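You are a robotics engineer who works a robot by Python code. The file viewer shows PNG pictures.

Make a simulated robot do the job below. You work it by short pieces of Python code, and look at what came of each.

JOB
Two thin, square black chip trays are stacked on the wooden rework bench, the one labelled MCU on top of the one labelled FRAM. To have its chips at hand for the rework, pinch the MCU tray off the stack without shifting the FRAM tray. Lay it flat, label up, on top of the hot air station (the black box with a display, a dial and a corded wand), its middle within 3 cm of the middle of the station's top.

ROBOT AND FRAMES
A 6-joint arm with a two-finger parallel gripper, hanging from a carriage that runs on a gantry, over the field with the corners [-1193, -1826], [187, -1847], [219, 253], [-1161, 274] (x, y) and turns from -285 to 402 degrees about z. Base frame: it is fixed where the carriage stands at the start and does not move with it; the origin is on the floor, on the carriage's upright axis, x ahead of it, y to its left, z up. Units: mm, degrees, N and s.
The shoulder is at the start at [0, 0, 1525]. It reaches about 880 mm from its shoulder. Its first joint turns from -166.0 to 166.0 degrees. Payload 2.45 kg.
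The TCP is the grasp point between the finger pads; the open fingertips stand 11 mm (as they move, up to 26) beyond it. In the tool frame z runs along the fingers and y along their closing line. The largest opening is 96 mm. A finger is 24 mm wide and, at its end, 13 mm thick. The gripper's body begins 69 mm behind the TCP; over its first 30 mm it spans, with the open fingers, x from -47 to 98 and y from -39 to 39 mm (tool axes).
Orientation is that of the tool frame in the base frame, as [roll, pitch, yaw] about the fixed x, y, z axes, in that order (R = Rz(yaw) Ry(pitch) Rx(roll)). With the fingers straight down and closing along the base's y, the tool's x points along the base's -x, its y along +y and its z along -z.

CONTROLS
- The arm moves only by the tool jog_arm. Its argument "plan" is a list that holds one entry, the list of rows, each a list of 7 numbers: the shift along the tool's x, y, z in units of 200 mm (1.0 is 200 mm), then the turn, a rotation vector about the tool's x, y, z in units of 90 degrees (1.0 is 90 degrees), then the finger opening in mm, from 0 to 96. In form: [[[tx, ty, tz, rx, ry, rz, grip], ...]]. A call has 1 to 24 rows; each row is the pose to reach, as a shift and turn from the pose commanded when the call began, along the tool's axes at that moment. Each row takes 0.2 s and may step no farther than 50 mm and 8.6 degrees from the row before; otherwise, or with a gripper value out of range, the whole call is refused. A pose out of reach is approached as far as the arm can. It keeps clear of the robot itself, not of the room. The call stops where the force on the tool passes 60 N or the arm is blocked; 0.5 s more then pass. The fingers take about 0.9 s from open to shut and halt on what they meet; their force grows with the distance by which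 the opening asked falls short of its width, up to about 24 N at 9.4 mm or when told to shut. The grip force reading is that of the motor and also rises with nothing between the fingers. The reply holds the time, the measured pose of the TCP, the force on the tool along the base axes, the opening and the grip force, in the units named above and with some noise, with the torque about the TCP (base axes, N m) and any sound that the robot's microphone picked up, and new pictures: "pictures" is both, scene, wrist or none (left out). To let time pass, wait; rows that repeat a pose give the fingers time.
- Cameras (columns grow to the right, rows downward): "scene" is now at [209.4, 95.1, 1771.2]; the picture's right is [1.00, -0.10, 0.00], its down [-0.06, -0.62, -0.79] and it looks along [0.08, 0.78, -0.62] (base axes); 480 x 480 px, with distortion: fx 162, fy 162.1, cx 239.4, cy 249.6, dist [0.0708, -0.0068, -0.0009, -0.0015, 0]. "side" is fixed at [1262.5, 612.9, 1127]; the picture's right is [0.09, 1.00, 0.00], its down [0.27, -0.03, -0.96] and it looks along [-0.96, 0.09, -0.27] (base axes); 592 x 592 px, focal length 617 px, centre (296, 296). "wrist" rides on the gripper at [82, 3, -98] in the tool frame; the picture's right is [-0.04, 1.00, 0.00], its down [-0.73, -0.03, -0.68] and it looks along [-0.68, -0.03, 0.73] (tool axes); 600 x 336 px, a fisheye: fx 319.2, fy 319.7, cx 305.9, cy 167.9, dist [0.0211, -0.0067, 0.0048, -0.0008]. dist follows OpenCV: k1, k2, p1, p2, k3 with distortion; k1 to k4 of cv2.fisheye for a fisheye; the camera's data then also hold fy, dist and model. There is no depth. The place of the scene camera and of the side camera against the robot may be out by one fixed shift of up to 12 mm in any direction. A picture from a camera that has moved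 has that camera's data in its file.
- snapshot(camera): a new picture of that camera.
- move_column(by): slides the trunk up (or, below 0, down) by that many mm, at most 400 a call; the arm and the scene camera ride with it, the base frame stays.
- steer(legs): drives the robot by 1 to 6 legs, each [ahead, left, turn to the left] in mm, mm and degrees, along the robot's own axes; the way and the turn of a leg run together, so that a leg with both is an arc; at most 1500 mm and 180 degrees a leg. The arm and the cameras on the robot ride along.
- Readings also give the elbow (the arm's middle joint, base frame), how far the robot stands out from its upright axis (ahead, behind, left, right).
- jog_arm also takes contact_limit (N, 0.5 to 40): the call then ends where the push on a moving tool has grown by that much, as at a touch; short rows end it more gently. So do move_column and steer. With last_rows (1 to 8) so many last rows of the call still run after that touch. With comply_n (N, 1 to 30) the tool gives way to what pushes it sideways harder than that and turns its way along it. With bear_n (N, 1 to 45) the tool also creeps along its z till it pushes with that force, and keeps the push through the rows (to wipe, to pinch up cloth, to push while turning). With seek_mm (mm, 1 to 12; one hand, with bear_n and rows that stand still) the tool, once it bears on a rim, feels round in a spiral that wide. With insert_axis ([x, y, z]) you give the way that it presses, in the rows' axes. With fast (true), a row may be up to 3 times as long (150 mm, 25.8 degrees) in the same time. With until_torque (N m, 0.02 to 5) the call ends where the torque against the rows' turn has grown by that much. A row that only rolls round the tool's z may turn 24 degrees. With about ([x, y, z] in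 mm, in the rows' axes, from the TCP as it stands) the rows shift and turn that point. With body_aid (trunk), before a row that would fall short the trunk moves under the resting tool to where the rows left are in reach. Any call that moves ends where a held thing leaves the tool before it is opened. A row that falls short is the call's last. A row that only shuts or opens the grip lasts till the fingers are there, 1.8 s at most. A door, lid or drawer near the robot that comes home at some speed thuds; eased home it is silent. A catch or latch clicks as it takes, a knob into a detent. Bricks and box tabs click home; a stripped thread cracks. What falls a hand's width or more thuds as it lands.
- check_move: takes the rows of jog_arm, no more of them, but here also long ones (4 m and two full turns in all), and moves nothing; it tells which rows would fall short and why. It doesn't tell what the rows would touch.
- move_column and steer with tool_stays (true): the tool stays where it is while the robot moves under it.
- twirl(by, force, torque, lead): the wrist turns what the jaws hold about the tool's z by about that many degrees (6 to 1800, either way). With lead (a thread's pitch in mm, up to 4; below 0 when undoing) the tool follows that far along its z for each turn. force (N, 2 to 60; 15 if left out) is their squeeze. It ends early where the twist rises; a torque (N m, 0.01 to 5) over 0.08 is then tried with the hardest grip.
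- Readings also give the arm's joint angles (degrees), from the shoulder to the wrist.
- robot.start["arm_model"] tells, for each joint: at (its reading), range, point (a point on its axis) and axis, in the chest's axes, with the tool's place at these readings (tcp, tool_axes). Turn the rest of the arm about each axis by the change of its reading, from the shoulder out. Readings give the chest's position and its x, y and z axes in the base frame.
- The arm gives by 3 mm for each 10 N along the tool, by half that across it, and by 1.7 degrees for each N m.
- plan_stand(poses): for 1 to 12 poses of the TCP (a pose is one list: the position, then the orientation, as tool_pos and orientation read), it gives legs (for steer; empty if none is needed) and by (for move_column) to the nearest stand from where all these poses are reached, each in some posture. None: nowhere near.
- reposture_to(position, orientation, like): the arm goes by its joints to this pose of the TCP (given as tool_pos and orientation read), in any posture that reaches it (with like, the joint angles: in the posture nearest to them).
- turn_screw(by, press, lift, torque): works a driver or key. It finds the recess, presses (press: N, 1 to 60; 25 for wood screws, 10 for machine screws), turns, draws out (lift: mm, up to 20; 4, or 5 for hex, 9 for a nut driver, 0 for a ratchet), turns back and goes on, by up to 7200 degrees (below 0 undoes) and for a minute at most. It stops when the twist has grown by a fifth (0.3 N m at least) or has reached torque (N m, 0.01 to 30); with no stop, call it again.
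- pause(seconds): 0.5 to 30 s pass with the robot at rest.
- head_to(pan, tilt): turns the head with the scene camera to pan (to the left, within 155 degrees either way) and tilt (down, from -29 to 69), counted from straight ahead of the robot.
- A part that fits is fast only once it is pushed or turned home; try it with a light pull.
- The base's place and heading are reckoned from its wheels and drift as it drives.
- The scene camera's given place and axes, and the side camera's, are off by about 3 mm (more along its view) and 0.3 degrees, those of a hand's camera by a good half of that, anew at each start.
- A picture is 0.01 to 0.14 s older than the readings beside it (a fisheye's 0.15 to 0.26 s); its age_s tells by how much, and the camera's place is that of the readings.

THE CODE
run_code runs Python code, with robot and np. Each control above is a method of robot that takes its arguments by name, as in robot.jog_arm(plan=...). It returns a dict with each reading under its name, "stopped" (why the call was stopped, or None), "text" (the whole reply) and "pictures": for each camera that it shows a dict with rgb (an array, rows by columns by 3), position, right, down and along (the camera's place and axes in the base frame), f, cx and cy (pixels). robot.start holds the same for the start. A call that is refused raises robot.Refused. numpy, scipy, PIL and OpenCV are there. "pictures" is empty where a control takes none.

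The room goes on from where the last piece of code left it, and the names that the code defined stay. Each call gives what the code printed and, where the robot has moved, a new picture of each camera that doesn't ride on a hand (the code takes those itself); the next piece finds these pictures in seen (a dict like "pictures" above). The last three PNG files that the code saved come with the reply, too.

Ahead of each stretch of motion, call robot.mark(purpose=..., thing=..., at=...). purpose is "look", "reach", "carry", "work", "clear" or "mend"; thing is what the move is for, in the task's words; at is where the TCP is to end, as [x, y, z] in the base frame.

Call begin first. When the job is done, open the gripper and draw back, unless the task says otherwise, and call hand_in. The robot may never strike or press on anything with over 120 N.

Request:
begin()

```text
The code runs in /workdir/runs/start0.
clock: 0.0
tool_pos: [198.3, 490.2, 1134.9]
orientation: [179.8, 0.0, 180.0]
force: [-0.8, -0.6, 0.7]
wrist_torque: [0.02, -0.01, 0.03]
gripper_width: 96.1
grasp_force: 0.1
joint angles: [-68.0, 36.1, 0.0, 79.2, 0.0, -115.2, 68.0]
elbow: [89.0, 220.6, 1258.3]
trunk travel left (down, up): [-479.0, 123.0]
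robot x, y, heading: [0.1, 2.1, 0.1]
stands out: [319.0, 94.0, 560.0, 94.0]
chest position: [0.4, 0.2, 1524.4]
chest axes: [[1.0, 0.0, 0.0], [0.0, 1.0, 0.0], [0.0, 0.0, 1.0]]
head pan, tilt: [84.4, 38.3]
at 0 s; pictures: scene, side
```

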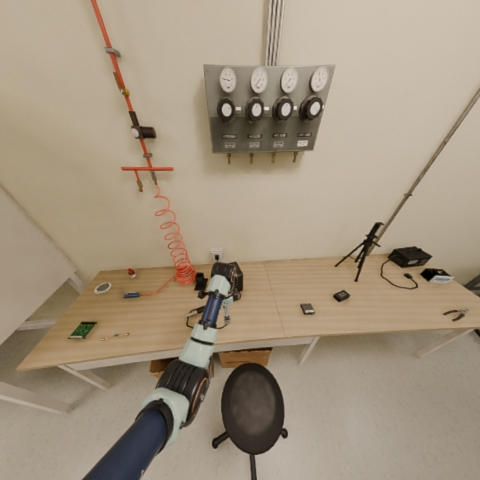

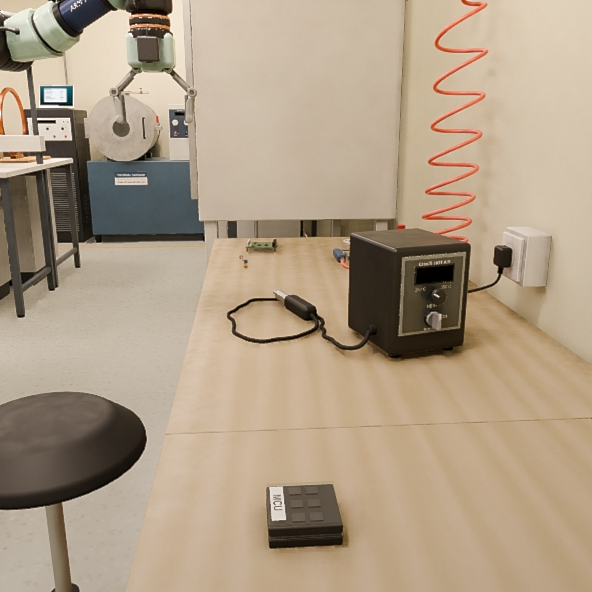

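```python
import numpy as np, cv2
from PIL import Image
s=robot.start
for k,v in s.items():
    if k!='pictures': print(k,':',v)
for c,p in s['pictures'].items():
    print(c,{k:(v if k!='rgb' else v.shape) for k,v in p.items()})
def crop(p,box,sc,name):
    im=Image.fromarray(p['rgb']).crop(box); im=im.resize((im.width*sc,im.height*sc),Image.BICUBIC); im.save(name)
crop(s['pictures']['side'],(245,465,365,565),8,'a.png')
crop(s['pictures']['side'],(320,210,490,380),6,'b.png')
crop(s['pictures']['scene'],(180,240,360,340),6,'c.png')
```

```text
stopped : None
text : clock: 0.0
tool_pos: [198.3, 490.2, 1134.9]
orientation: [179.8, 0.0, 180.0]
force: [-0.8, -0.6, 0.7]
wrist_torque: [0.02, -0.01, 0.03]
gripper_width: 96.1
grasp_force: 0.1
joint angles: [-68.0, 36.1, 0.0, 79.2, 0.0, -115.2, 68.0]
elbow: [89.0, 220.6, 1258.3]
trunk travel left (down, up): [-479.0, 123.0]
robot x, y, heading: [0.1, 2.1, 0.1]
stands out: [319.0, 94.0, 560.0, 94.0]
chest position: [0.4, 0.2, 1524.4]
chest axes: [[1.0, 0.0, 0.0], [0.0, 1.0, 0.0], [0.0, 0.0, 1.0]]
head pan, tilt: [84.4, 38.3]
clock : 0.0
tool_pos : [198.3, 490.2, 1134.9]
orientation : [179.8, 0.0, 180.0]
force : [-0.8, -0.6, 0.7]
wrist_torque : [0.02, -0.01, 0.03]
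gripper_width : 96.1
grasp_force : 0.1
joint angles : [-68.0, 36.1, 0.0, 79.2, 0.0, -115.2, 68.0]
elbow : [89.0, 220.6, 1258.3]
trunk travel left (down, up) : [-479.0, 123.0]
robot x, y, heading : [0.1, 2.1, 0.1]
stands out : [319.0, 94.0, 560.0, 94.0]
chest position : [0.4, 0.2, 1524.4]
chest axes : [[1.0, 0.0, 0.0], [0.0, 1.0, 0.0], [0.0, 0.0, 1.0]]
head pan, tilt : [84.4, 38.3]
arm_model : {'at': [-68.03, 36.06, 0.0, 79.16, 0.0, -115.17, 68.03], 'range': [[-164.0, 164.0], [-66.0, 124.0], [0.0, 0.0], [2.0, 147.0], [-164.0, 164.0], [-115.0, 55.0], [-172.0, 172.0]], 'point': [[0.0, 0.0, 100.9], [0.0, 0.0, 0.0], [23.4, 58.0, -85.8], [89.0, 220.6, -264.7], [127.7, 316.6, -256.2], [197.7, 490.0, -168.1], [197.7, 490.1, -238.1]], 'axis': [[0.0, 0.0, -1.0], [0.9274, -0.3742, 0.0], [0.0, 0.0, 0.0], [0.9274, -0.3742, 0.0], [0.3385, 0.839, 0.4261], [0.9274, -0.3742, 0.0], [0.0004, 0.0009, -1.0]], 'slides': [False, False, False, False, False, False, False], 'tcp': [197.8, 490.2, -389.7], 'tool_axes': [[-1.0, 0.0, -0.0004], [0.0, 1.0, 0.0009], [0.0004, 0.0009, -1.0]]}
scene {'position': array([ 209.4,   95.1, 1771.2]), 'right': array([ 0.9951, -0.0984,  0.    ]), 'down': array([-0.0609, -0.6164, -0.7851]), 'along': array([ 0.0772,  0.7812, -0.6194]), 'f': 162.0, 'cx': 239.4, 'cy': 249.6, 'fy': 162.1, 'dist': array([ 0.0708, -0.0068, -0.0009, -0.0015,  0.    ]), 'model': 'radial', 'age_s': 0.093, 'rgb': (480, 480, 3)}
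wrist {'position': array([ 115.9,  493.7, 1233.4]), 'right': array([3.950e-02, 9.992e-01, 6.000e-04]), 'down': array([ 0.7329, -0.0294,  0.6796]), 'along': array([ 0.6791, -0.0264, -0.7335]), 'f': 319.2, 'cx': 305.9, 'cy': 167.9, 'fy': 319.7, 'dist': array([ 0.0211, -0.0067,  0.0048, -0.0008]), 'model': 'fisheye', 'age_s': 0.223, 'rgb': (336, 600, 3)}
side {'position': array([1262.5,  612.9, 1127. ]), 'right': array([0.0934, 0.9956, 0.    ]), 'down': array([ 0.2661, -0.025 , -0.9636]), 'along': array([-0.9594,  0.09  , -0.2673]), 'f': 617.2, 'cx': 296.0, 'cy': 296.0, 'age_s': 0.085, 'rgb': (592, 592, 3)}
at 0 s; pictures: a.png, b.png, c.png
```

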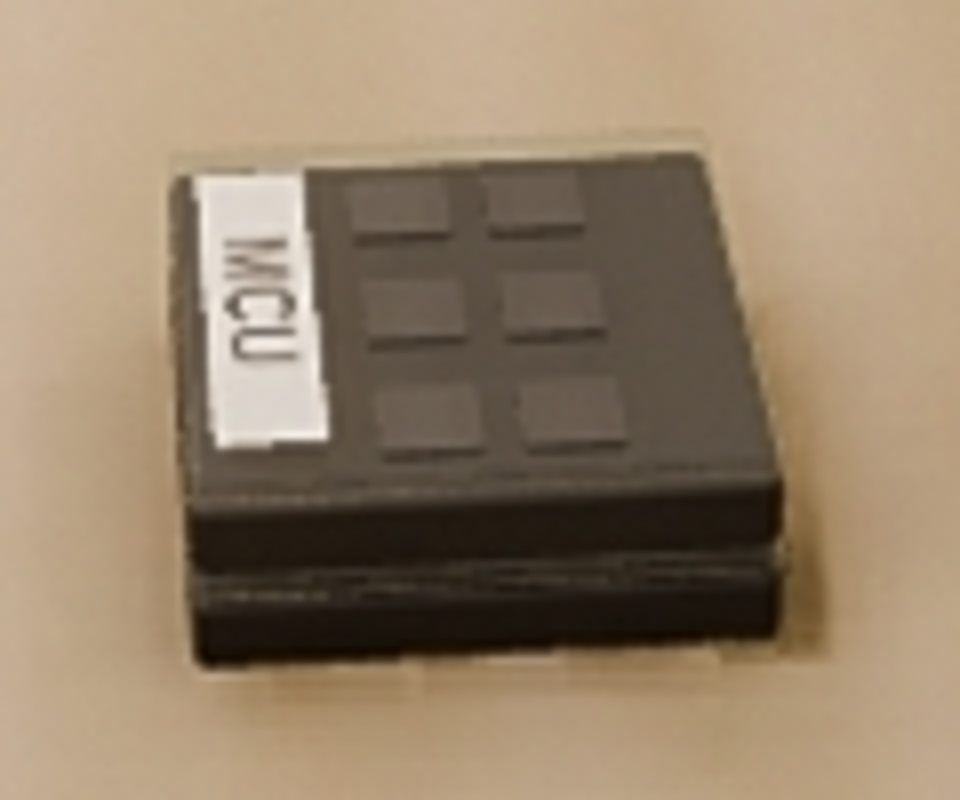

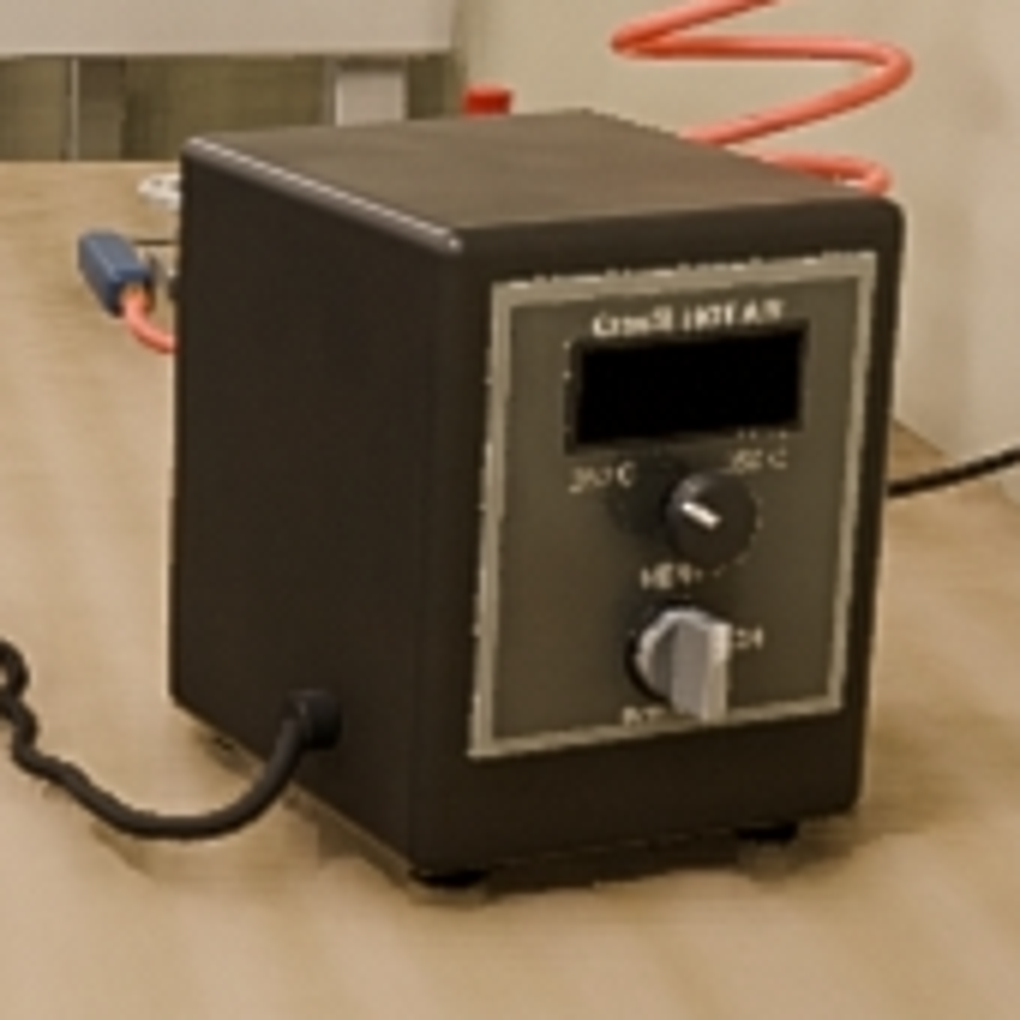

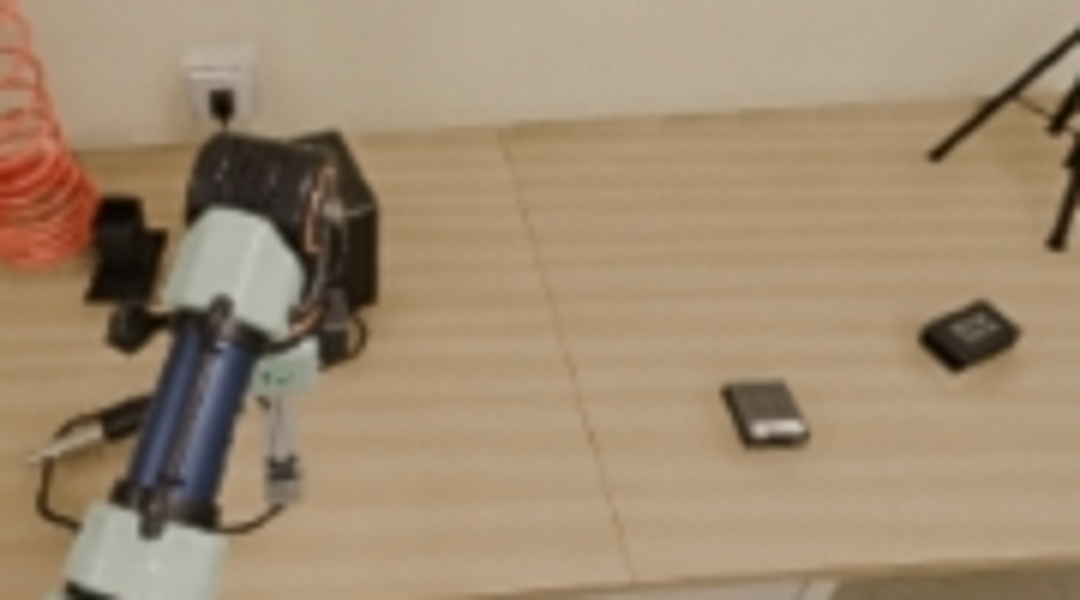

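```python
from scipy.spatial.transform import Rotation as Rot
from scipy.optimize import least_squares
def KD(p):
    return np.array([[p['f'],0,p['cx']],[0,p.get('fy',p['f']),p['cy']],[0,0,1.]])
def Rc(p):
    M=np.array([p['right'],p['down'],p['along']]).T
    u,_,vt=np.linalg.svd(M); return u@vt
def ray(p,uv):
    pt=np.array(uv,float).reshape(1,1,2)
    m=p.get('model')
    if m=='fisheye': x=cv2.fisheye.undistortPoints(pt,KD(p),np.array(p['dist']))[0,0]
    elif m=='radial': x=cv2.undistortPointsIter(pt,KD(p),np.array(p['dist']),None,None,(3,100,1e-9))[0,0]
    else: x=cv2.undistortPoints(pt,KD(p),None)[0,0]
    d=Rc(p)@np.array([x[0],x[1],1]); return d/np.linalg.norm(d)
def proj(p,X):
    X=np.atleast_2d(np.array(X,float)); Y=((X-p['position'])@Rc(p)).reshape(-1,1,3)
    m=p.get('model');z=np.zeros(3)
    if m=='fisheye': return cv2.fisheye.projectPoints(Y,z,z,KD(p),np.array(p['dist']))[0].reshape(-1,2)
    return cv2.projectPoints(Y,z,z,KD(p),np.array(p['dist']) if m=='radial' else None)[0].reshape(-1,2)
def onz(p,uv,z):
    d=ray(p,uv); return p['position']+d*(z-p['position'][2])/d[2]
def tri(obs):
    A=np.zeros((3,3));b=np.zeros(3)
    for p,uv in obs:
        d=ray(p,uv);M=np.eye(3)-np.outer(d,d);A+=M;b+=M@p['position']
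    X=np.linalg.solve(A,b)
    return X,[np.round(proj(p,X)[0]-uv,1) for p,uv in obs]
np.set_printoptions(precision=2,suppress=True)
S=s['pictures']['side'];C=s['pictures']['scene'];W=s['pictures']['wrist']
def un(box,sc,xy): return np.array([box[0]+(xy[0]+.5)/sc-.5,box[1]+(xy[1]+.5)/sc-.5])
sa=lambda *xy:un((245,465),8,xy); sb=lambda *xy:un((320,210),6,xy); cc=lambda *xy:un((180,240),6,xy)
print('label',tri([(S,sa(260,308)),(C,cc(778,428))]))
for a,b in [((172,176),(748,440)),((703,152),(724,383)),((783,478),(783,380)),((188,508),(809,436))]:
    print(tri([(S,sa(*a)),(C,cc(*b))]))
print('seam',tri([(S,(165,434)),(C,cc(633,582))]))
Image.fromarray(W['rgb']).resize((1200,672),Image.BICUBIC).save('a.png')
crop(S,(90,0,220,140),7,'b.png')
```

```text
label (array([731.85, 649.24, 771.22]), [array([ 5.3, -3.1]), array([0.5, 0.9])])
(array([695.31, 640.28, 766.96]), [array([ 5.3, -3. ]), array([0.5, 1. ])])
(array([696.69, 709.77, 767.56]), [array([ 5.1, -3.3]), array([0.4, 0.9])])
(array([765.73, 708.52, 767.55]), [array([ 5.4, -3.5]), array([0.4, 0.9])])
(array([763.65, 639.32, 766.84]), [array([ 6.2, -3.6]), array([0.6, 1. ])])
seam (array([529.14, 517.25, 744.65]), [array([ 4.2, -2. ]), array([0.5, 1.1])])
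at 0 s; pictures: a.png, b.png
```

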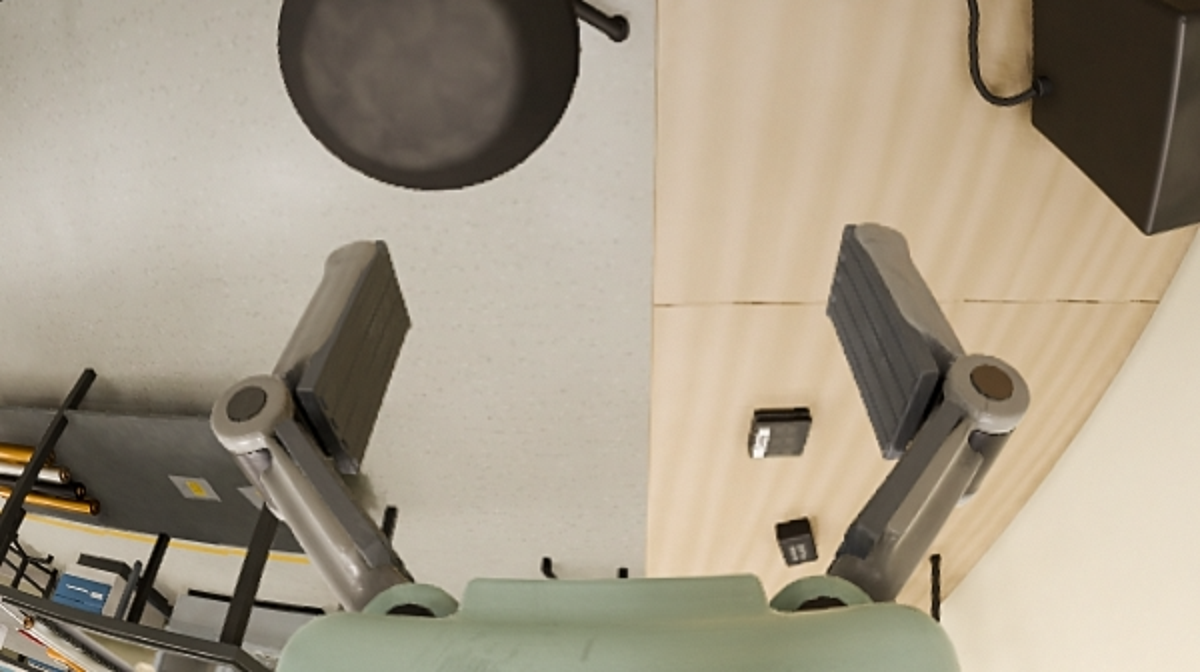

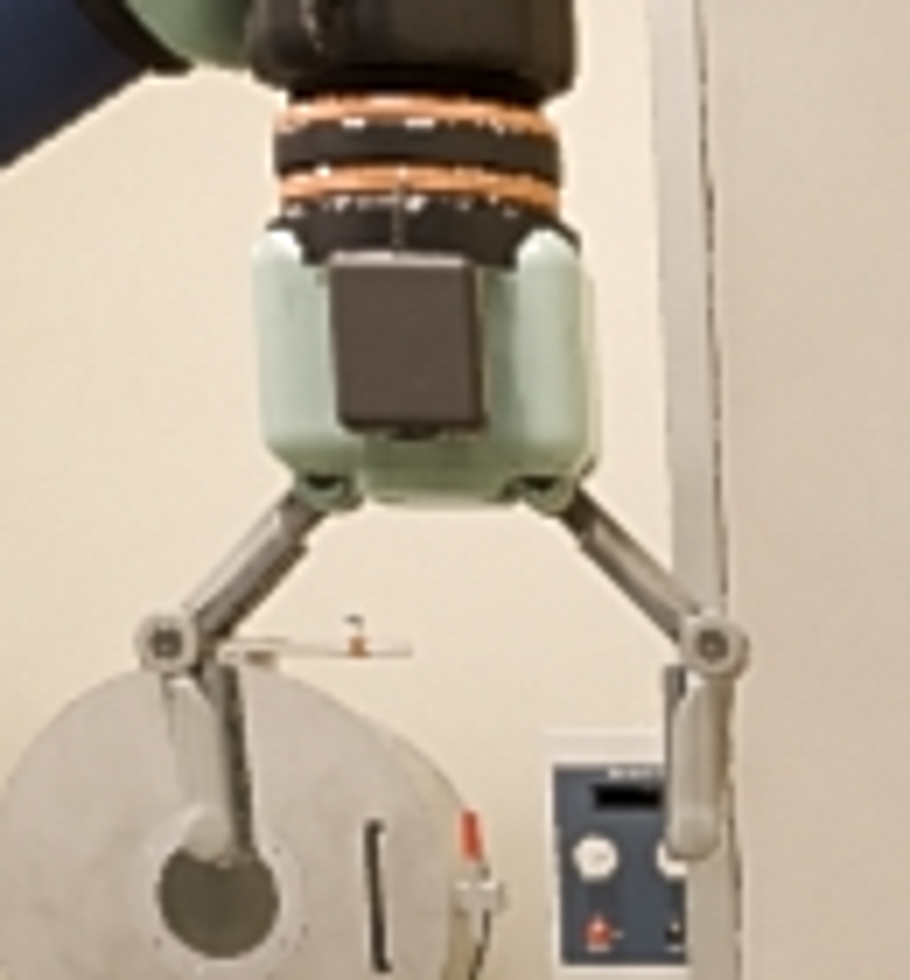

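```python
sg=lambda *xy:un((90,0),7,xy)
T=np.array(s['tool_pos'])
for dy in(-48,48):
    for dx in (-12,12):
        uv=proj(S,T+[dx,dy,-11])[0]; print(dy,dx,uv,(uv+.5-[90,0])*7-.5)
for dy in(-48,48):
    for dx in (-12,12):
        uv=proj(W,T+[dx,dy,-11])[0]; print(dy,dx,uv*2+.5)
crop(W,(360,190,420,240),16,'a.png')
crop(W,(470,0,600,130),7,'b.png')
for z in (890,900,910):
    P=np.array([onz(S,sb(*q),z) for q in [(187,140),(590,108),(900,200),(450,235)]]);print(P,P.mean(0),np.linalg.norm(P-np.roll(P,1,0),axis=1))
for q in [(170,700),(420,878),(858,810)]: print(onz(S,sb(*q),752))
```

```text
-48 -12 [132.01 126.75] [297.07 890.28]
-48 12 [129.61 126.8 ] [280.24 890.59]
48 -12 [190.85 126.74] [708.97 890.16]
48 12 [189.82 126.78] [701.73 890.47]
-48 -12 [383.58 236.16]
-48 12 [409.68 320.52]
48 -12 [837.75 220.81]
48 12 [819.53 308.1 ]
[[-111.08  866.85  890.  ]
 [-170.72 1040.36  890.  ]
 [  33.88 1091.18  890.  ]
 [  80.87  920.22  890.  ]] [-41.76 979.66 890.  ] [199.23 183.47 210.82 177.3 ]
[[ -53.13  856.14  900.  ]
 [-110.25 1022.33  900.  ]
 [  85.72 1071.    900.  ]
 [ 130.73  907.26  900.  ]] [ 13.27 964.18 900.  ] [190.83 175.73 201.93 169.82]
[[   4.83  845.42  910.  ]
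 [ -49.78 1004.29  910.  ]
 [ 137.56 1050.82  910.  ]
 [ 180.58  894.29  910.  ]] [ 68.3  948.71 910.  ] [182.42 167.99 193.03 162.34]
[143.52 818.6  752.  ]
[307.01 860.8  752.  ]
[ 264.48 1002.78  752.  ]
at 0 s; pictures: a.png, b.png
```

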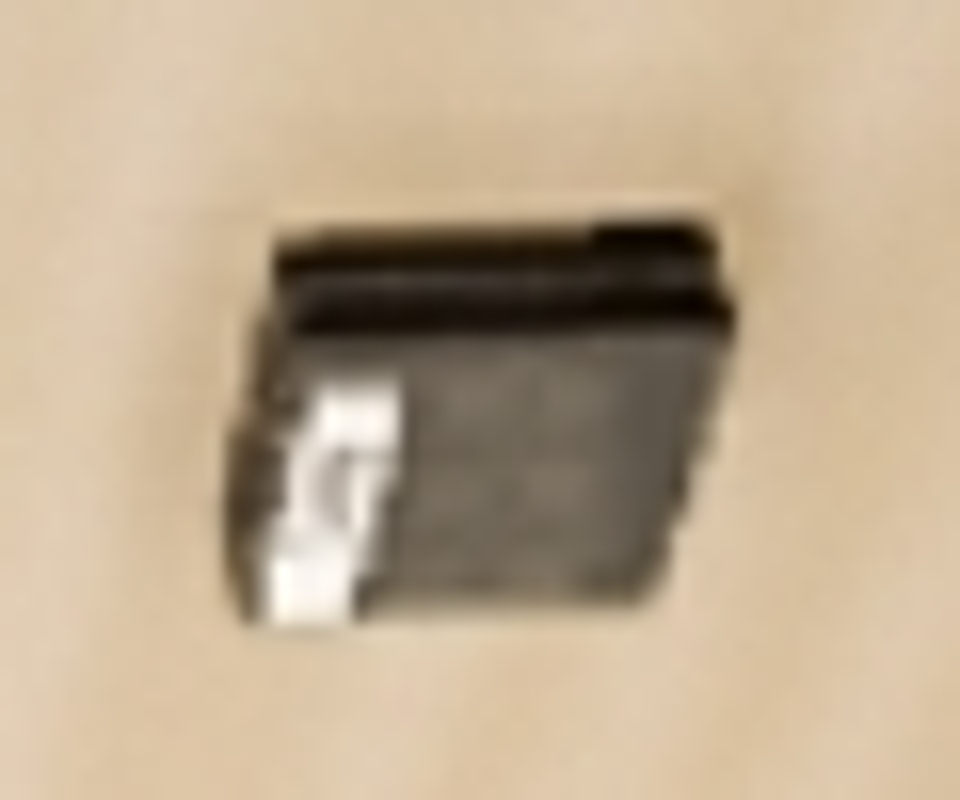

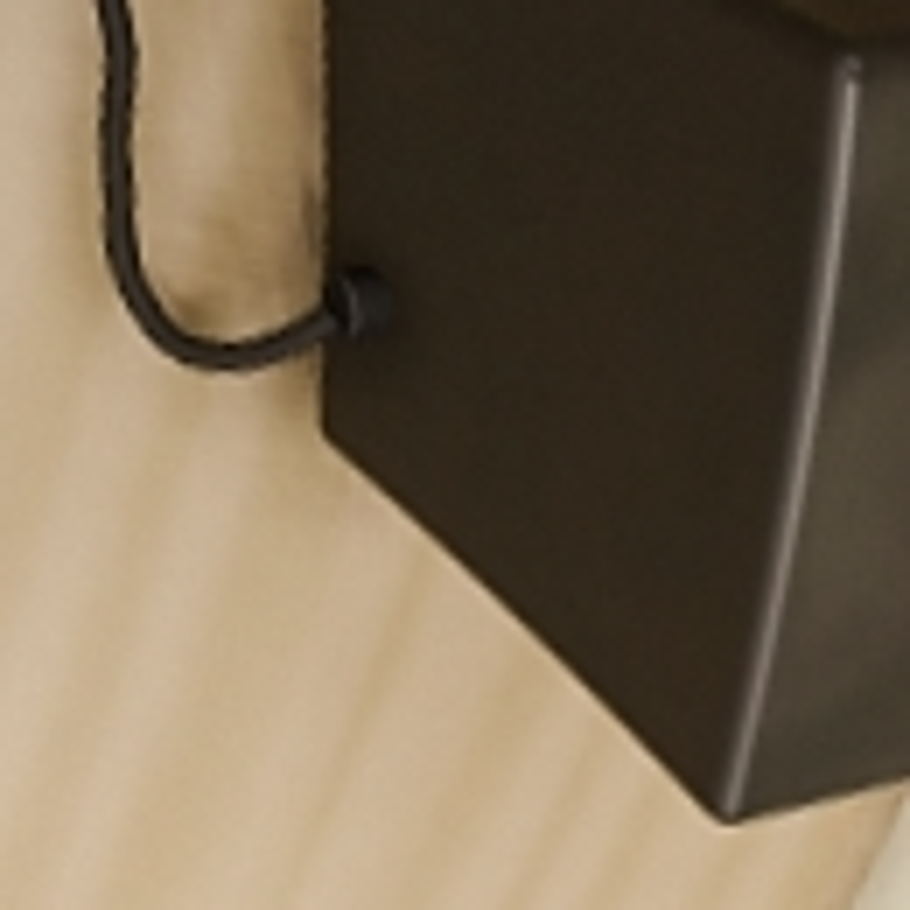

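```python
wa=lambda *xy:un((360,190),16,xy); wb=lambda *xy:un((470,0),7,xy)
def adj(p,d,r):
    q=dict(p);R=Rot.from_rotvec(np.radians(r)).as_matrix()
    q['position']=p['position']+d
    for k in('right','down','along'):q[k]=R@p[k]
    return q
pts={
'lab':[('S',sa(260,308)),('C',cc(778,428)),('W',wa(332,503))],
'A':[('S',sa(172,176)),('C',cc(748,440)),('W',wa(305,340))],
'B':[('S',sa(703,152)),('C',cc(724,383)),('W',wa(737,325))],
'Cc':[('S',sa(783,478)),('C',cc(783,380)),('W',wa(650,603))],
'D':[('S',sa(188,508)),('C',cc(809,436)),('W',wa(245,625))],
'seam':[('S',np.array([165,434.])),('C',cc(633,582)),('W',np.array([326.3,151.8]))],
'stTop':[('S',sb(450,238)),('W',wb(850,55))],
'stBot':[('S',sb(420,878)),('W',wb(325,435))],
'grom':[('S',sb(310,718)),('W',wb(345,305))],
}
pts['stTop']=[('S',sb(450,238)),('W',wb(728,822))]
pts['stTopBack']=[('S',sb(187,143)),('W',wb(850,50))]
names=list(pts);cams={'S':S,'C':C,'W':W}
X0=np.array([tri([(cams[c],uv) for c,uv in pts[n]])[0] for n in names])
def res(x):
    cm={'S':adj(S,x[0:3],x[3:6]),'C':adj(C,x[6:9],x[9:12]),'W':adj(W,x[12:15],x[15:18])}
    r=list(x[0:3]/7)+list(x[3:6]/.3)+list(x[6:9]/7)+list(x[9:12]/.3)+list(x[12:15]/1.7)+list(x[15:18]/.17)
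    X=x[18:].reshape(-1,3)
    for n,P in zip(names,X):
        for c,uv in pts[n]: r+=list((proj(cm[c],P)[0]-uv)/.7)
    r+=list((proj(cm['S'],T+[0,0,-11])[0]-sg(455,860))/1.)
    return np.array(r)
o=least_squares(res,np.r_[np.zeros(18),X0.ravel()])
print(o.cost,o.x[:18].reshape(-1,3))
for n,P in zip(names,o.x[18:].reshape(-1,3)):print(n,P)
S1=adj(S,o.x[0:3],o.x[3:6])
for z in (915,920,925):
    P=np.array([onz(S1,sb(*q),z) for q in [(187,140),(590,108),(900,200),(450,235)]]);print(P,P.mean(0),np.linalg.norm(P-np.roll(P,1,0),axis=1))
def ori(tilt,yaw):
    return Rot.from_euler('z',yaw,degrees=True)*Rot.from_euler('y',-tilt,degrees=True)*Rot.from_euler('xyz',[180,0,180],degrees=True)
for t in (0,8,12,15,20):
    print(t,ori(t,0).as_matrix()[:,2],robot.plan_stand(poses=[[730,684,770]+list(ori(t,0).as_euler('xyz',degrees=True)),[215,920,940]+list(ori(t,60).as_euler('xyz',degrees=True))])['text'])
```

```text
5.614873018532272 [[-0.89  6.69 -3.38]
 [ 0.02 -0.17 -0.11]
 [ 1.03 -2.93 -1.86]
 [-0.14  0.   -0.08]
 [-0.08  0.38 -0.02]
 [ 0.02  0.01 -0.01]]
lab [733.88 651.71 764.28]
A [698.32 642.74 760.45]
B [700.03 711.7  760.8 ]
Cc [768.93 710.61 761.34]
D [767.68 641.29 761.3 ]
seam [531.59 520.03 737.76]
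stTop [313.3  868.67 929.87]
stBot [315.07 868.64 749.6 ]
grom [268.39 844.3  779.76]
stTopBack [155.48 826.45 928.32]
[[  73.63  841.86  915.  ]
 [  22.92  991.98  915.  ]
 [ 197.28 1036.67  915.  ]
 [ 237.39  888.39  915.  ]] [132.8  939.72 915.  ] [170.24 158.45 180.   153.62]
[[ 102.1   836.54  920.  ]
 [  52.61  983.05  920.  ]
 [ 222.79 1026.68  920.  ]
 [ 261.93  881.94  920.  ]] [159.86 932.05 920.  ] [166.16 154.65 175.68 149.93]
[[ 130.57  831.21  925.  ]
 [  82.3   974.13  925.  ]
 [ 248.3  1016.68  925.  ]
 [ 286.48  875.5   925.  ]] [186.91 924.38 925.  ] [162.08 150.85 171.37 146.25]
0 [ 0.  0. -1.] legs: None
by: None
8 [ 0.14  0.   -0.99] legs: None
by: None
12 [ 0.21  0.   -0.98] legs: None
by: None
15 [ 0.26  0.   -0.97] legs: None
by: None
20 [ 0.34  0.   -0.94] legs: None
by: None
at 0 s; pictures: scene, side
```

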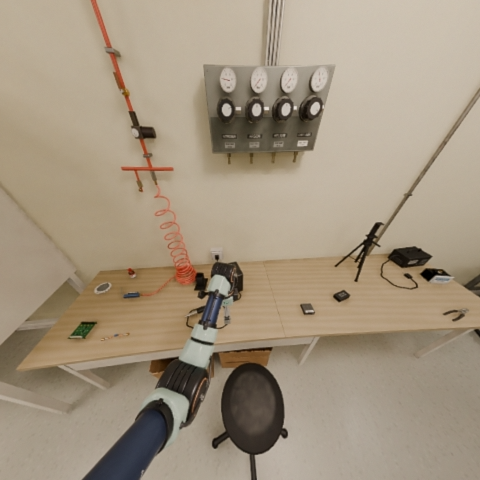

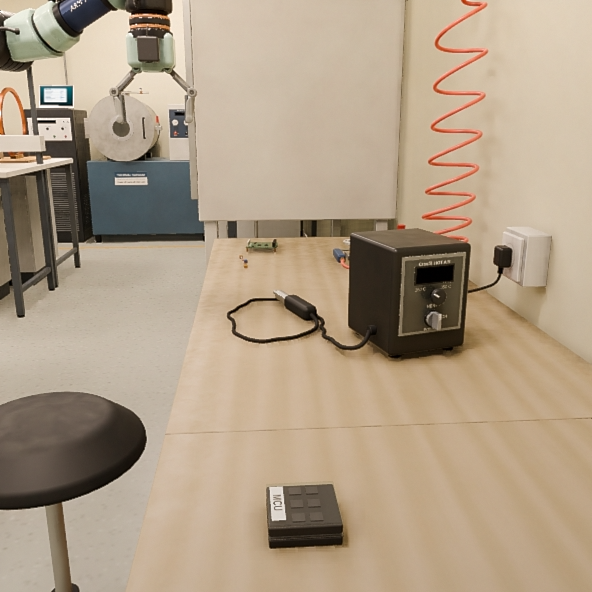

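```python
eul=lambda R:[float(v) for v in R.as_euler('xyz',degrees=True)]
for t in (0,10,15,20,25,30,40,50):
    print(t,'tray',robot.plan_stand(poses=[[734,677,770]+eul(ori(t,0))])['text'].replace('\n',' '),'| tray90',robot.plan_stand(poses=[[734,677,770]+eul(ori(t,90))])['text'].replace('\n',' '),'| station',robot.plan_stand(poses=[[214,917,945]+eul(ori(t,90))])['text'].replace('\n',' '))
am=s['arm_model']
def fk(q):
    R=np.eye(3);t=np.zeros(3);P=[]
    for i in range(7):
        a=np.array(am['axis'][i]);p=np.array(am['point'][i]);P.append(R@p+t)
        if not a.any():continue
        Ri=Rot.from_rotvec(a/np.linalg.norm(a)*np.radians(q[i]-am['at'][i])).as_matrix()
        t=t+R@(p-Ri@p);R=R@Ri
    return R@np.array(am['tcp'])+t,R@np.array(am['tool_axes']).T,P
idx=[0,1,3,4,5,6]
def ik(pos,R,sh,q0=(-45,70,50,0,-90,45)):
    def f(x):
        q=np.zeros(7);q[idx]=x;p,M,_=fk(q)
        return np.r_[p+sh-pos,200*(Rot.from_matrix(M)*R.inv()).as_rotvec()]
    o=least_squares(f,q0);q=np.zeros(7);q[idx]=o.x
    return o.x,round(float(np.linalg.norm(o.fun)),1),fk(q)[2][3]+sh
for shz in(1125,1070):
  for t in (5,8,10,12,15,20):
    sh=np.array([214,248,shz])
    print(shz,t,ik(np.array([734,677,770]),ori(t,-1),sh),ik(np.array([214,917,945]),ori(t,60),sh))
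```

```text
0 tray legs: None by: None | tray90 legs: None by: None | station legs: None by: None
10 tray legs: None by: None | tray90 legs: None by: None | station legs: [[215.4, 253.3, 0.0]] by: -300.0
15 tray legs: None by: None | tray90 legs: None by: None | station legs: [[148.2, 254.3, 0.0]] by: -300.0
20 tray legs: None by: None | tray90 legs: None by: None | station legs: [[148.2, 254.3, 0.0]] by: -300.0
25 tray legs: [[215.4, 253.3, 0.0]] by: -400.0 | tray90 legs: None by: None | station legs: [[148.2, 254.3, 0.0]] by: -300.0
30 tray legs: [[215.4, 253.3, 0.0]] by: -400.0 | tray90 legs: [[215.4, 253.3, 0.0]] by: -400.0 | station legs: [[148.2, 254.3, 0.0]] by: -400.0
40 tray legs: [[215.4, 253.3, 0.0]] by: -400.0 | tray90 legs: [[215.4, 253.3, 0.0]] by: -400.0 | station legs: [[148.2, 254.3, 0.0]] by: -400.0
50 tray legs: [[215.4, 253.3, 0.0]] by: -400.0 | tray90 legs: [[215.4, 253.3, 0.0]] by: -400.0 | station legs: [[73.2, 255.4, 0.0]] by: -300.0
1125 5 (array([-40.61,  72.47,  12.71,  -3.34, -79.88,  42.  ]), 7.6, array([ 478.62,  474.85, 1053.14])) (array([ -90.85,   79.2 ,   31.09,   -2.66, -105.98,   30.02]), 0.0, array([ 208.74,  602.53, 1094.5 ]))
1125 8 (array([-41.29,  72.31,  12.71,  -5.46, -78.72,  43.04]), 2.0, array([ 475.77,  477.84, 1052.19])) (array([ -91.38,   75.1 ,   39.85,   -4.37, -108.06,   29.77]), 0.0, array([ 205.55,  599.38, 1069.21]))
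1125 10 (array([-41.75,  67.66,  22.42,  -6.82, -82.76,  43.17]), 0.0, array([ 468.66,  475.25, 1024.2 ])) (array([ -91.74,   72.95,   44.36,   -5.53, -108.71,   29.57]), 0.0, array([ 203.43,  596.98, 1056.08]))
1125 12 (array([-42.21,  63.93,  30.01,  -8.21, -85.18,  43.27]), 0.0, array([ 461.42,  472.39, 1002.19])) (array([ -92.1 ,   71.05,   48.29,   -6.71, -109.01,   29.34]), 0.0, array([ 201.31,  594.43, 1044.54]))
1125 15 (array([-42.91,  60.26,  37.13, -10.36, -86.52,  43.55]), 0.0, array([452.4 , 469.58, 981.05])) (array([ -92.65,   68.49,   53.44,   -8.49, -109.03,   28.97]), 0.0, array([ 198.14,  590.36, 1029.15]))
1125 20 (array([-44.09,  55.74,  45.27, -14.04, -86.71,  44.14]), 0.0, array([438.9 , 465.87, 955.87])) (array([ -93.6 ,   64.71,   60.69,  -11.49, -108.2 ,   28.35]), 0.0, array([ 192.95,  583.01, 1006.78]))
1070 5 (array([-40.62,  77.24,  12.71,  -3.32, -85.9 ,  41.73]), 1.5, array([ 482.22,  478.  , 1027.42])) (array([ -90.85,   87.64,   23.15,   -2.67, -106.48,   30.  ]), 0.0, array([ 208.73,  603.17, 1091.89]))
1070 8 (array([-41.29,  69.84,  28.32,  -5.38, -92.23,  41.8 ]), 0.0, array([473.16, 475.58, 982.28])) (array([ -91.38,   82.07,   35.24,   -4.43, -110.42,   29.58]), 0.0, array([ 205.45,  603.55, 1057.3 ]))
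1070 10 (array([-41.75,  66.97,  34.2 ,  -6.78, -93.76,  41.86]), 0.0, array([467.73, 474.42, 965.07])) (array([ -91.74,   79.61,   40.53,   -5.63, -111.52,   29.27]), 0.0, array([ 203.26,  602.62, 1042.06]))
1070 12 (array([-42.21,  64.7 ,  38.7 ,  -8.21, -94.55,  41.92]), 0.0, array([462.62, 473.48, 951.7 ])) (array([ -92.1 ,   77.53,   44.96,   -6.85, -112.14,   28.94]), 0.0, array([ 201.05,  601.3 , 1029.18]))
1070 15 (array([-42.91,  61.86,  44.14, -10.38, -95.  ,  42.  ]), 0.0, array([455.25, 472.24, 935.22])) (array([ -92.65,   74.81,   50.63,   -8.69, -112.5 ,   28.41]), 0.0, array([ 197.75,  598.82, 1012.44]))
1070 20 (array([-44.09,  57.93,  51.21, -14.06, -94.59,  42.16]), 0.0, array([443.37, 470.2 , 912.94])) (array([ -93.6 ,   70.88,   58.48,  -11.78, -112.08,   27.49]), 0.0, array([192.28, 593.75, 988.55]))
at 0 s; pictures: scene, side
```

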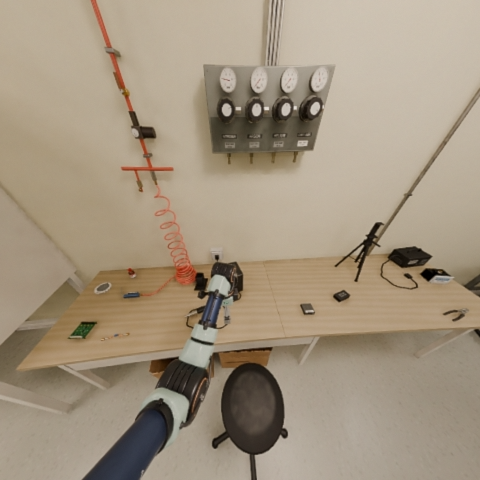

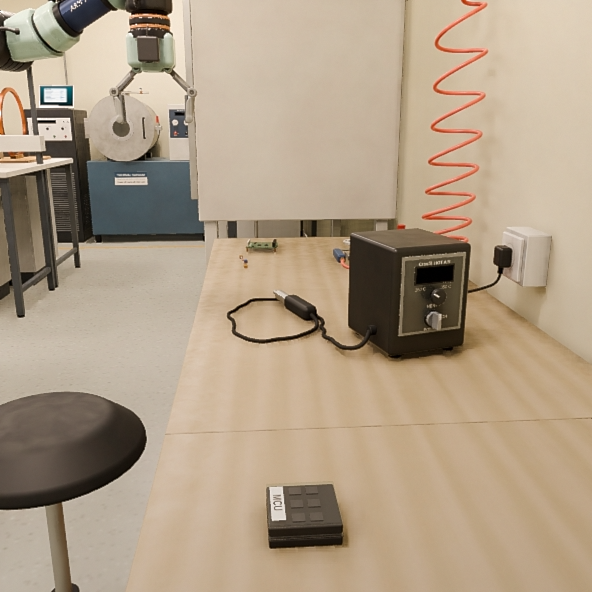

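```python
def rows_from(p0,R0,poses):
    out=[]
    for p,R,g in poses:
        d=R0.inv().apply(np.array(p,float)-p0)/200; r=np.degrees((R0.inv()*R).as_rotvec())/90
        out.append([float(v) for v in np.r_[d,r,g]])
    return out
def line(p0,R0,p1,R1,g0,g1,n,ease=False):
    rv=(R0.inv()*R1).as_rotvec();o=[]
    for i in range(1,n+1):
        u=i/n
        if ease:u=.5-.5*np.cos(np.pi*u)
        o.append((np.array(p0)+(np.array(p1)-p0)*u,R0*Rot.from_rotvec(rv*u),g0+(g1-g0)*u))
    return o
P0=np.array(s['tool_pos']);R0=Rot.from_euler('xyz',s['orientation'],degrees=True)
for shz in (1125,1070):
  for t in (10,12,15,18,20,25):
    tgt=np.array([734,677,770])-[214,248,shz]+[0,0,1525]
    r=robot.check_move(plan=[rows_from(P0,R0,line(P0,R0,tgt,ori(t,-1),96,96,10))])
    print(shz,t,r['text'].replace('\n',' '))
```

```text
1125 10 every row is in reach
1125 12 every row is in reach
1125 15 every row is in reach
1125 18 every row is in reach
1125 20 every row is in reach
1125 25 every row is in reach
1070 10 every row is in reach
1070 12 every row is in reach
1070 15 every row is in reach
1070 18 every row is in reach
1070 20 every row is in reach
1070 25 every row is in reach
at 0 s; pictures: scene, side
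```

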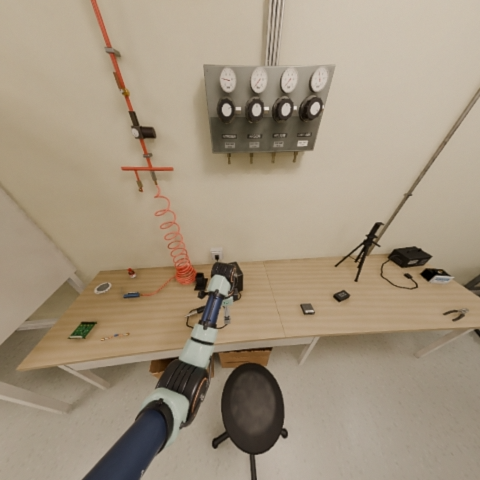

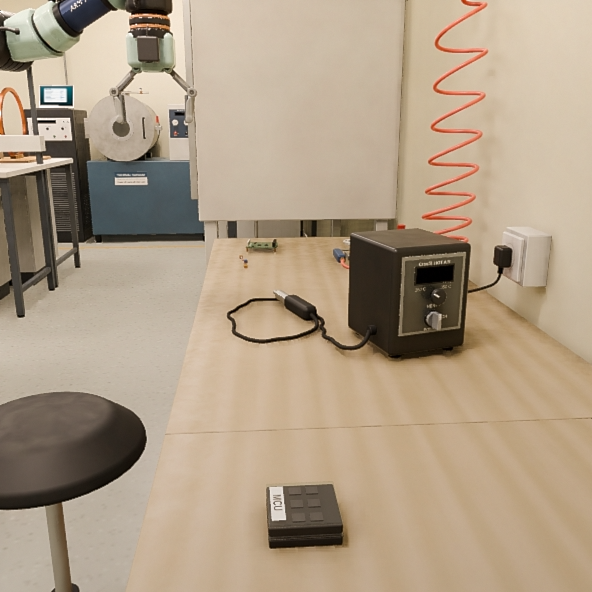

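```python
robot.mark(purpose='reach',thing='MCU tray',at=[734,677,775])
r=robot.steer(legs=[[213,250,0]])
print(r['text'])
W2=robot.snapshot(camera='wrist')['pictures']['wrist'];S2=robot.snapshot(camera='side')['pictures']['side'];C2=r['pictures']['scene'];r2=r
Image.fromarray(W2['rgb']).resize((1200,672),Image.BICUBIC).save('a.png')
crop(C2,(150,260,330,380),6,'b.png')
print(S2['position'],C2['position'],W2['position'])
```

```text
clock: 2.2
tool_pos: [410.6, 734.1, 1134.4]
orientation: [180.0, 0.0, 179.8]
force: [0.1, 0.1, -0.5]
wrist_torque: [0.01, -0.01, 0.02]
gripper_width: 96.1
grasp_force: 0.1
joint angles: [-68.0, 36.1, 0.0, 79.1, 0.0, -115.2, 68.0]
elbow: [302.3, 464.4, 1260.4]
trunk travel left (down, up): [-479.0, 123.0]
robot x, y, heading: [215.1, 244.5, -0.2]
stands out: [319.0, 94.0, 560.0, 94.0]
chest position: [211.8, 243.4, 1523.8]
chest axes: [[1.0, -0.0032, 0.0], [0.0032, 1.0, 0.0], [0.0, 0.0, 1.0]]
head pan, tilt: [84.4, 38.3]
[1262.5  612.9 1127. ] [ 421.3  338.5 1771.2] [ 330.2  736.8 1231.9]
at 2 s; pictures: scene, side, a.png, b.png
```

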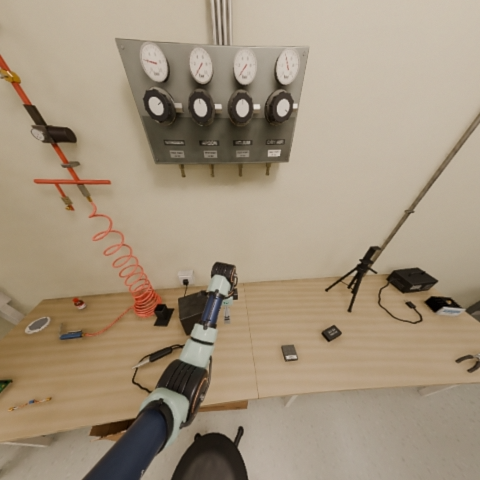

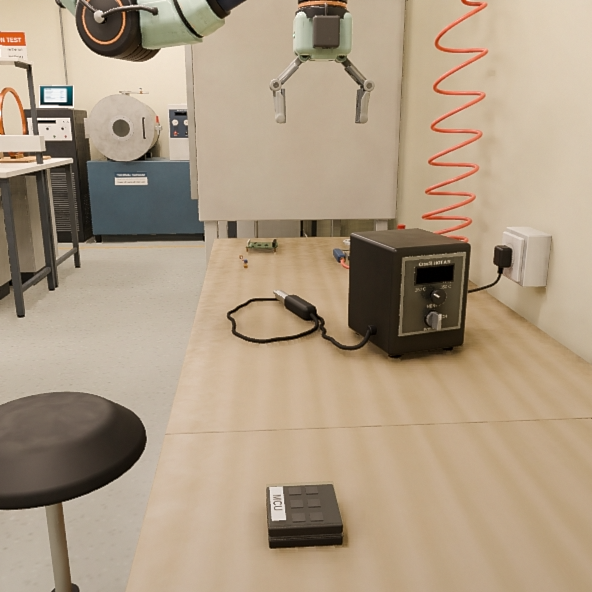

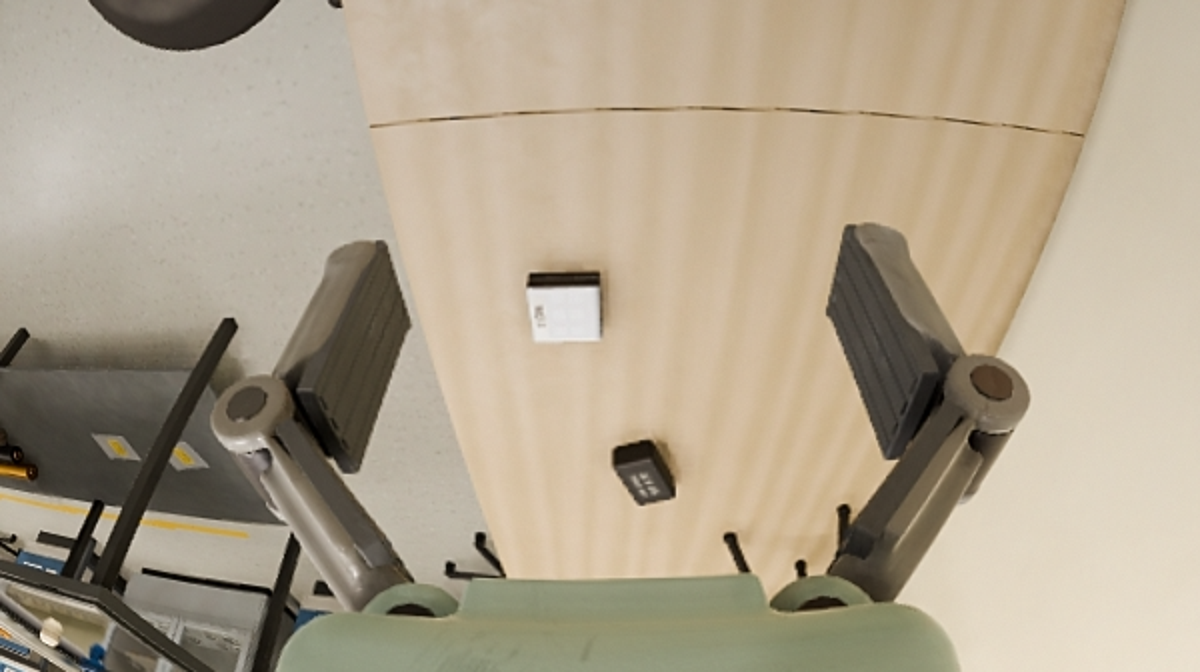

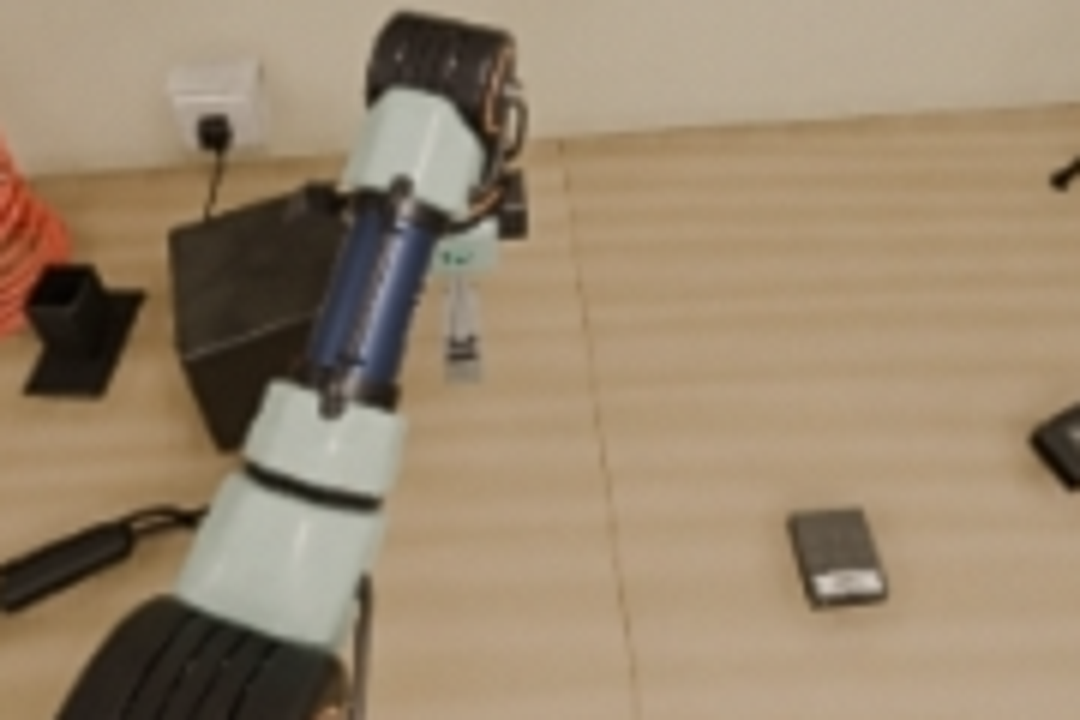

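```python
crop(W2,(255,128,310,178),16,'a.png')
crop(S2,(260,40,385,135),8,'b.png')
for z in (758,761,764):
    P=np.array([onz(W2,(np.array(q)+.5)/2-.5,z) for q in [(527,287),(599,285),(601,341),(535,342)]]);print(P,P.mean(0),np.linalg.norm(P-np.roll(P,1,0),axis=1))
T2=np.array(r2['tool_pos'])
for dy in(-48,48):
    uv=proj(S1,T2+[12,dy,-11])[0]; print(dy,(uv+.5-[260,40])*8-.5)
C21=adj(C2,o.x[6:9],o.x[9:12])
for q in [(168,232),(180,360)]: print(onz(C21,un((150,260),6,q),930))
```

```text
[[700.52 640.13 758.  ]
 [701.48 708.64 758.  ]
 [773.71 706.54 758.  ]
 [772.13 638.91 758.  ]] [736.96 673.55 758.  ] [71.62 68.52 72.26 67.64]
[[698.17 640.74 761.  ]
 [699.13 708.82 761.  ]
 [770.9  706.73 761.  ]
 [769.33 639.53 761.  ]] [734.38 673.95 761.  ] [71.17 68.09 71.81 67.22]
[[695.83 641.35 764.  ]
 [696.78 709.   764.  ]
 [768.1  706.92 764.  ]
 [766.53 640.15 764.  ]] [731.81 674.35 764.  ] [70.72 67.65 71.35 66.79]
-48 [207.24 667.65]
48 [784.18 667.99]
[116.08 960.85 930.  ]
[153.37 824.69 930.  ]
at 2 s; pictures: a.png, b.png
```

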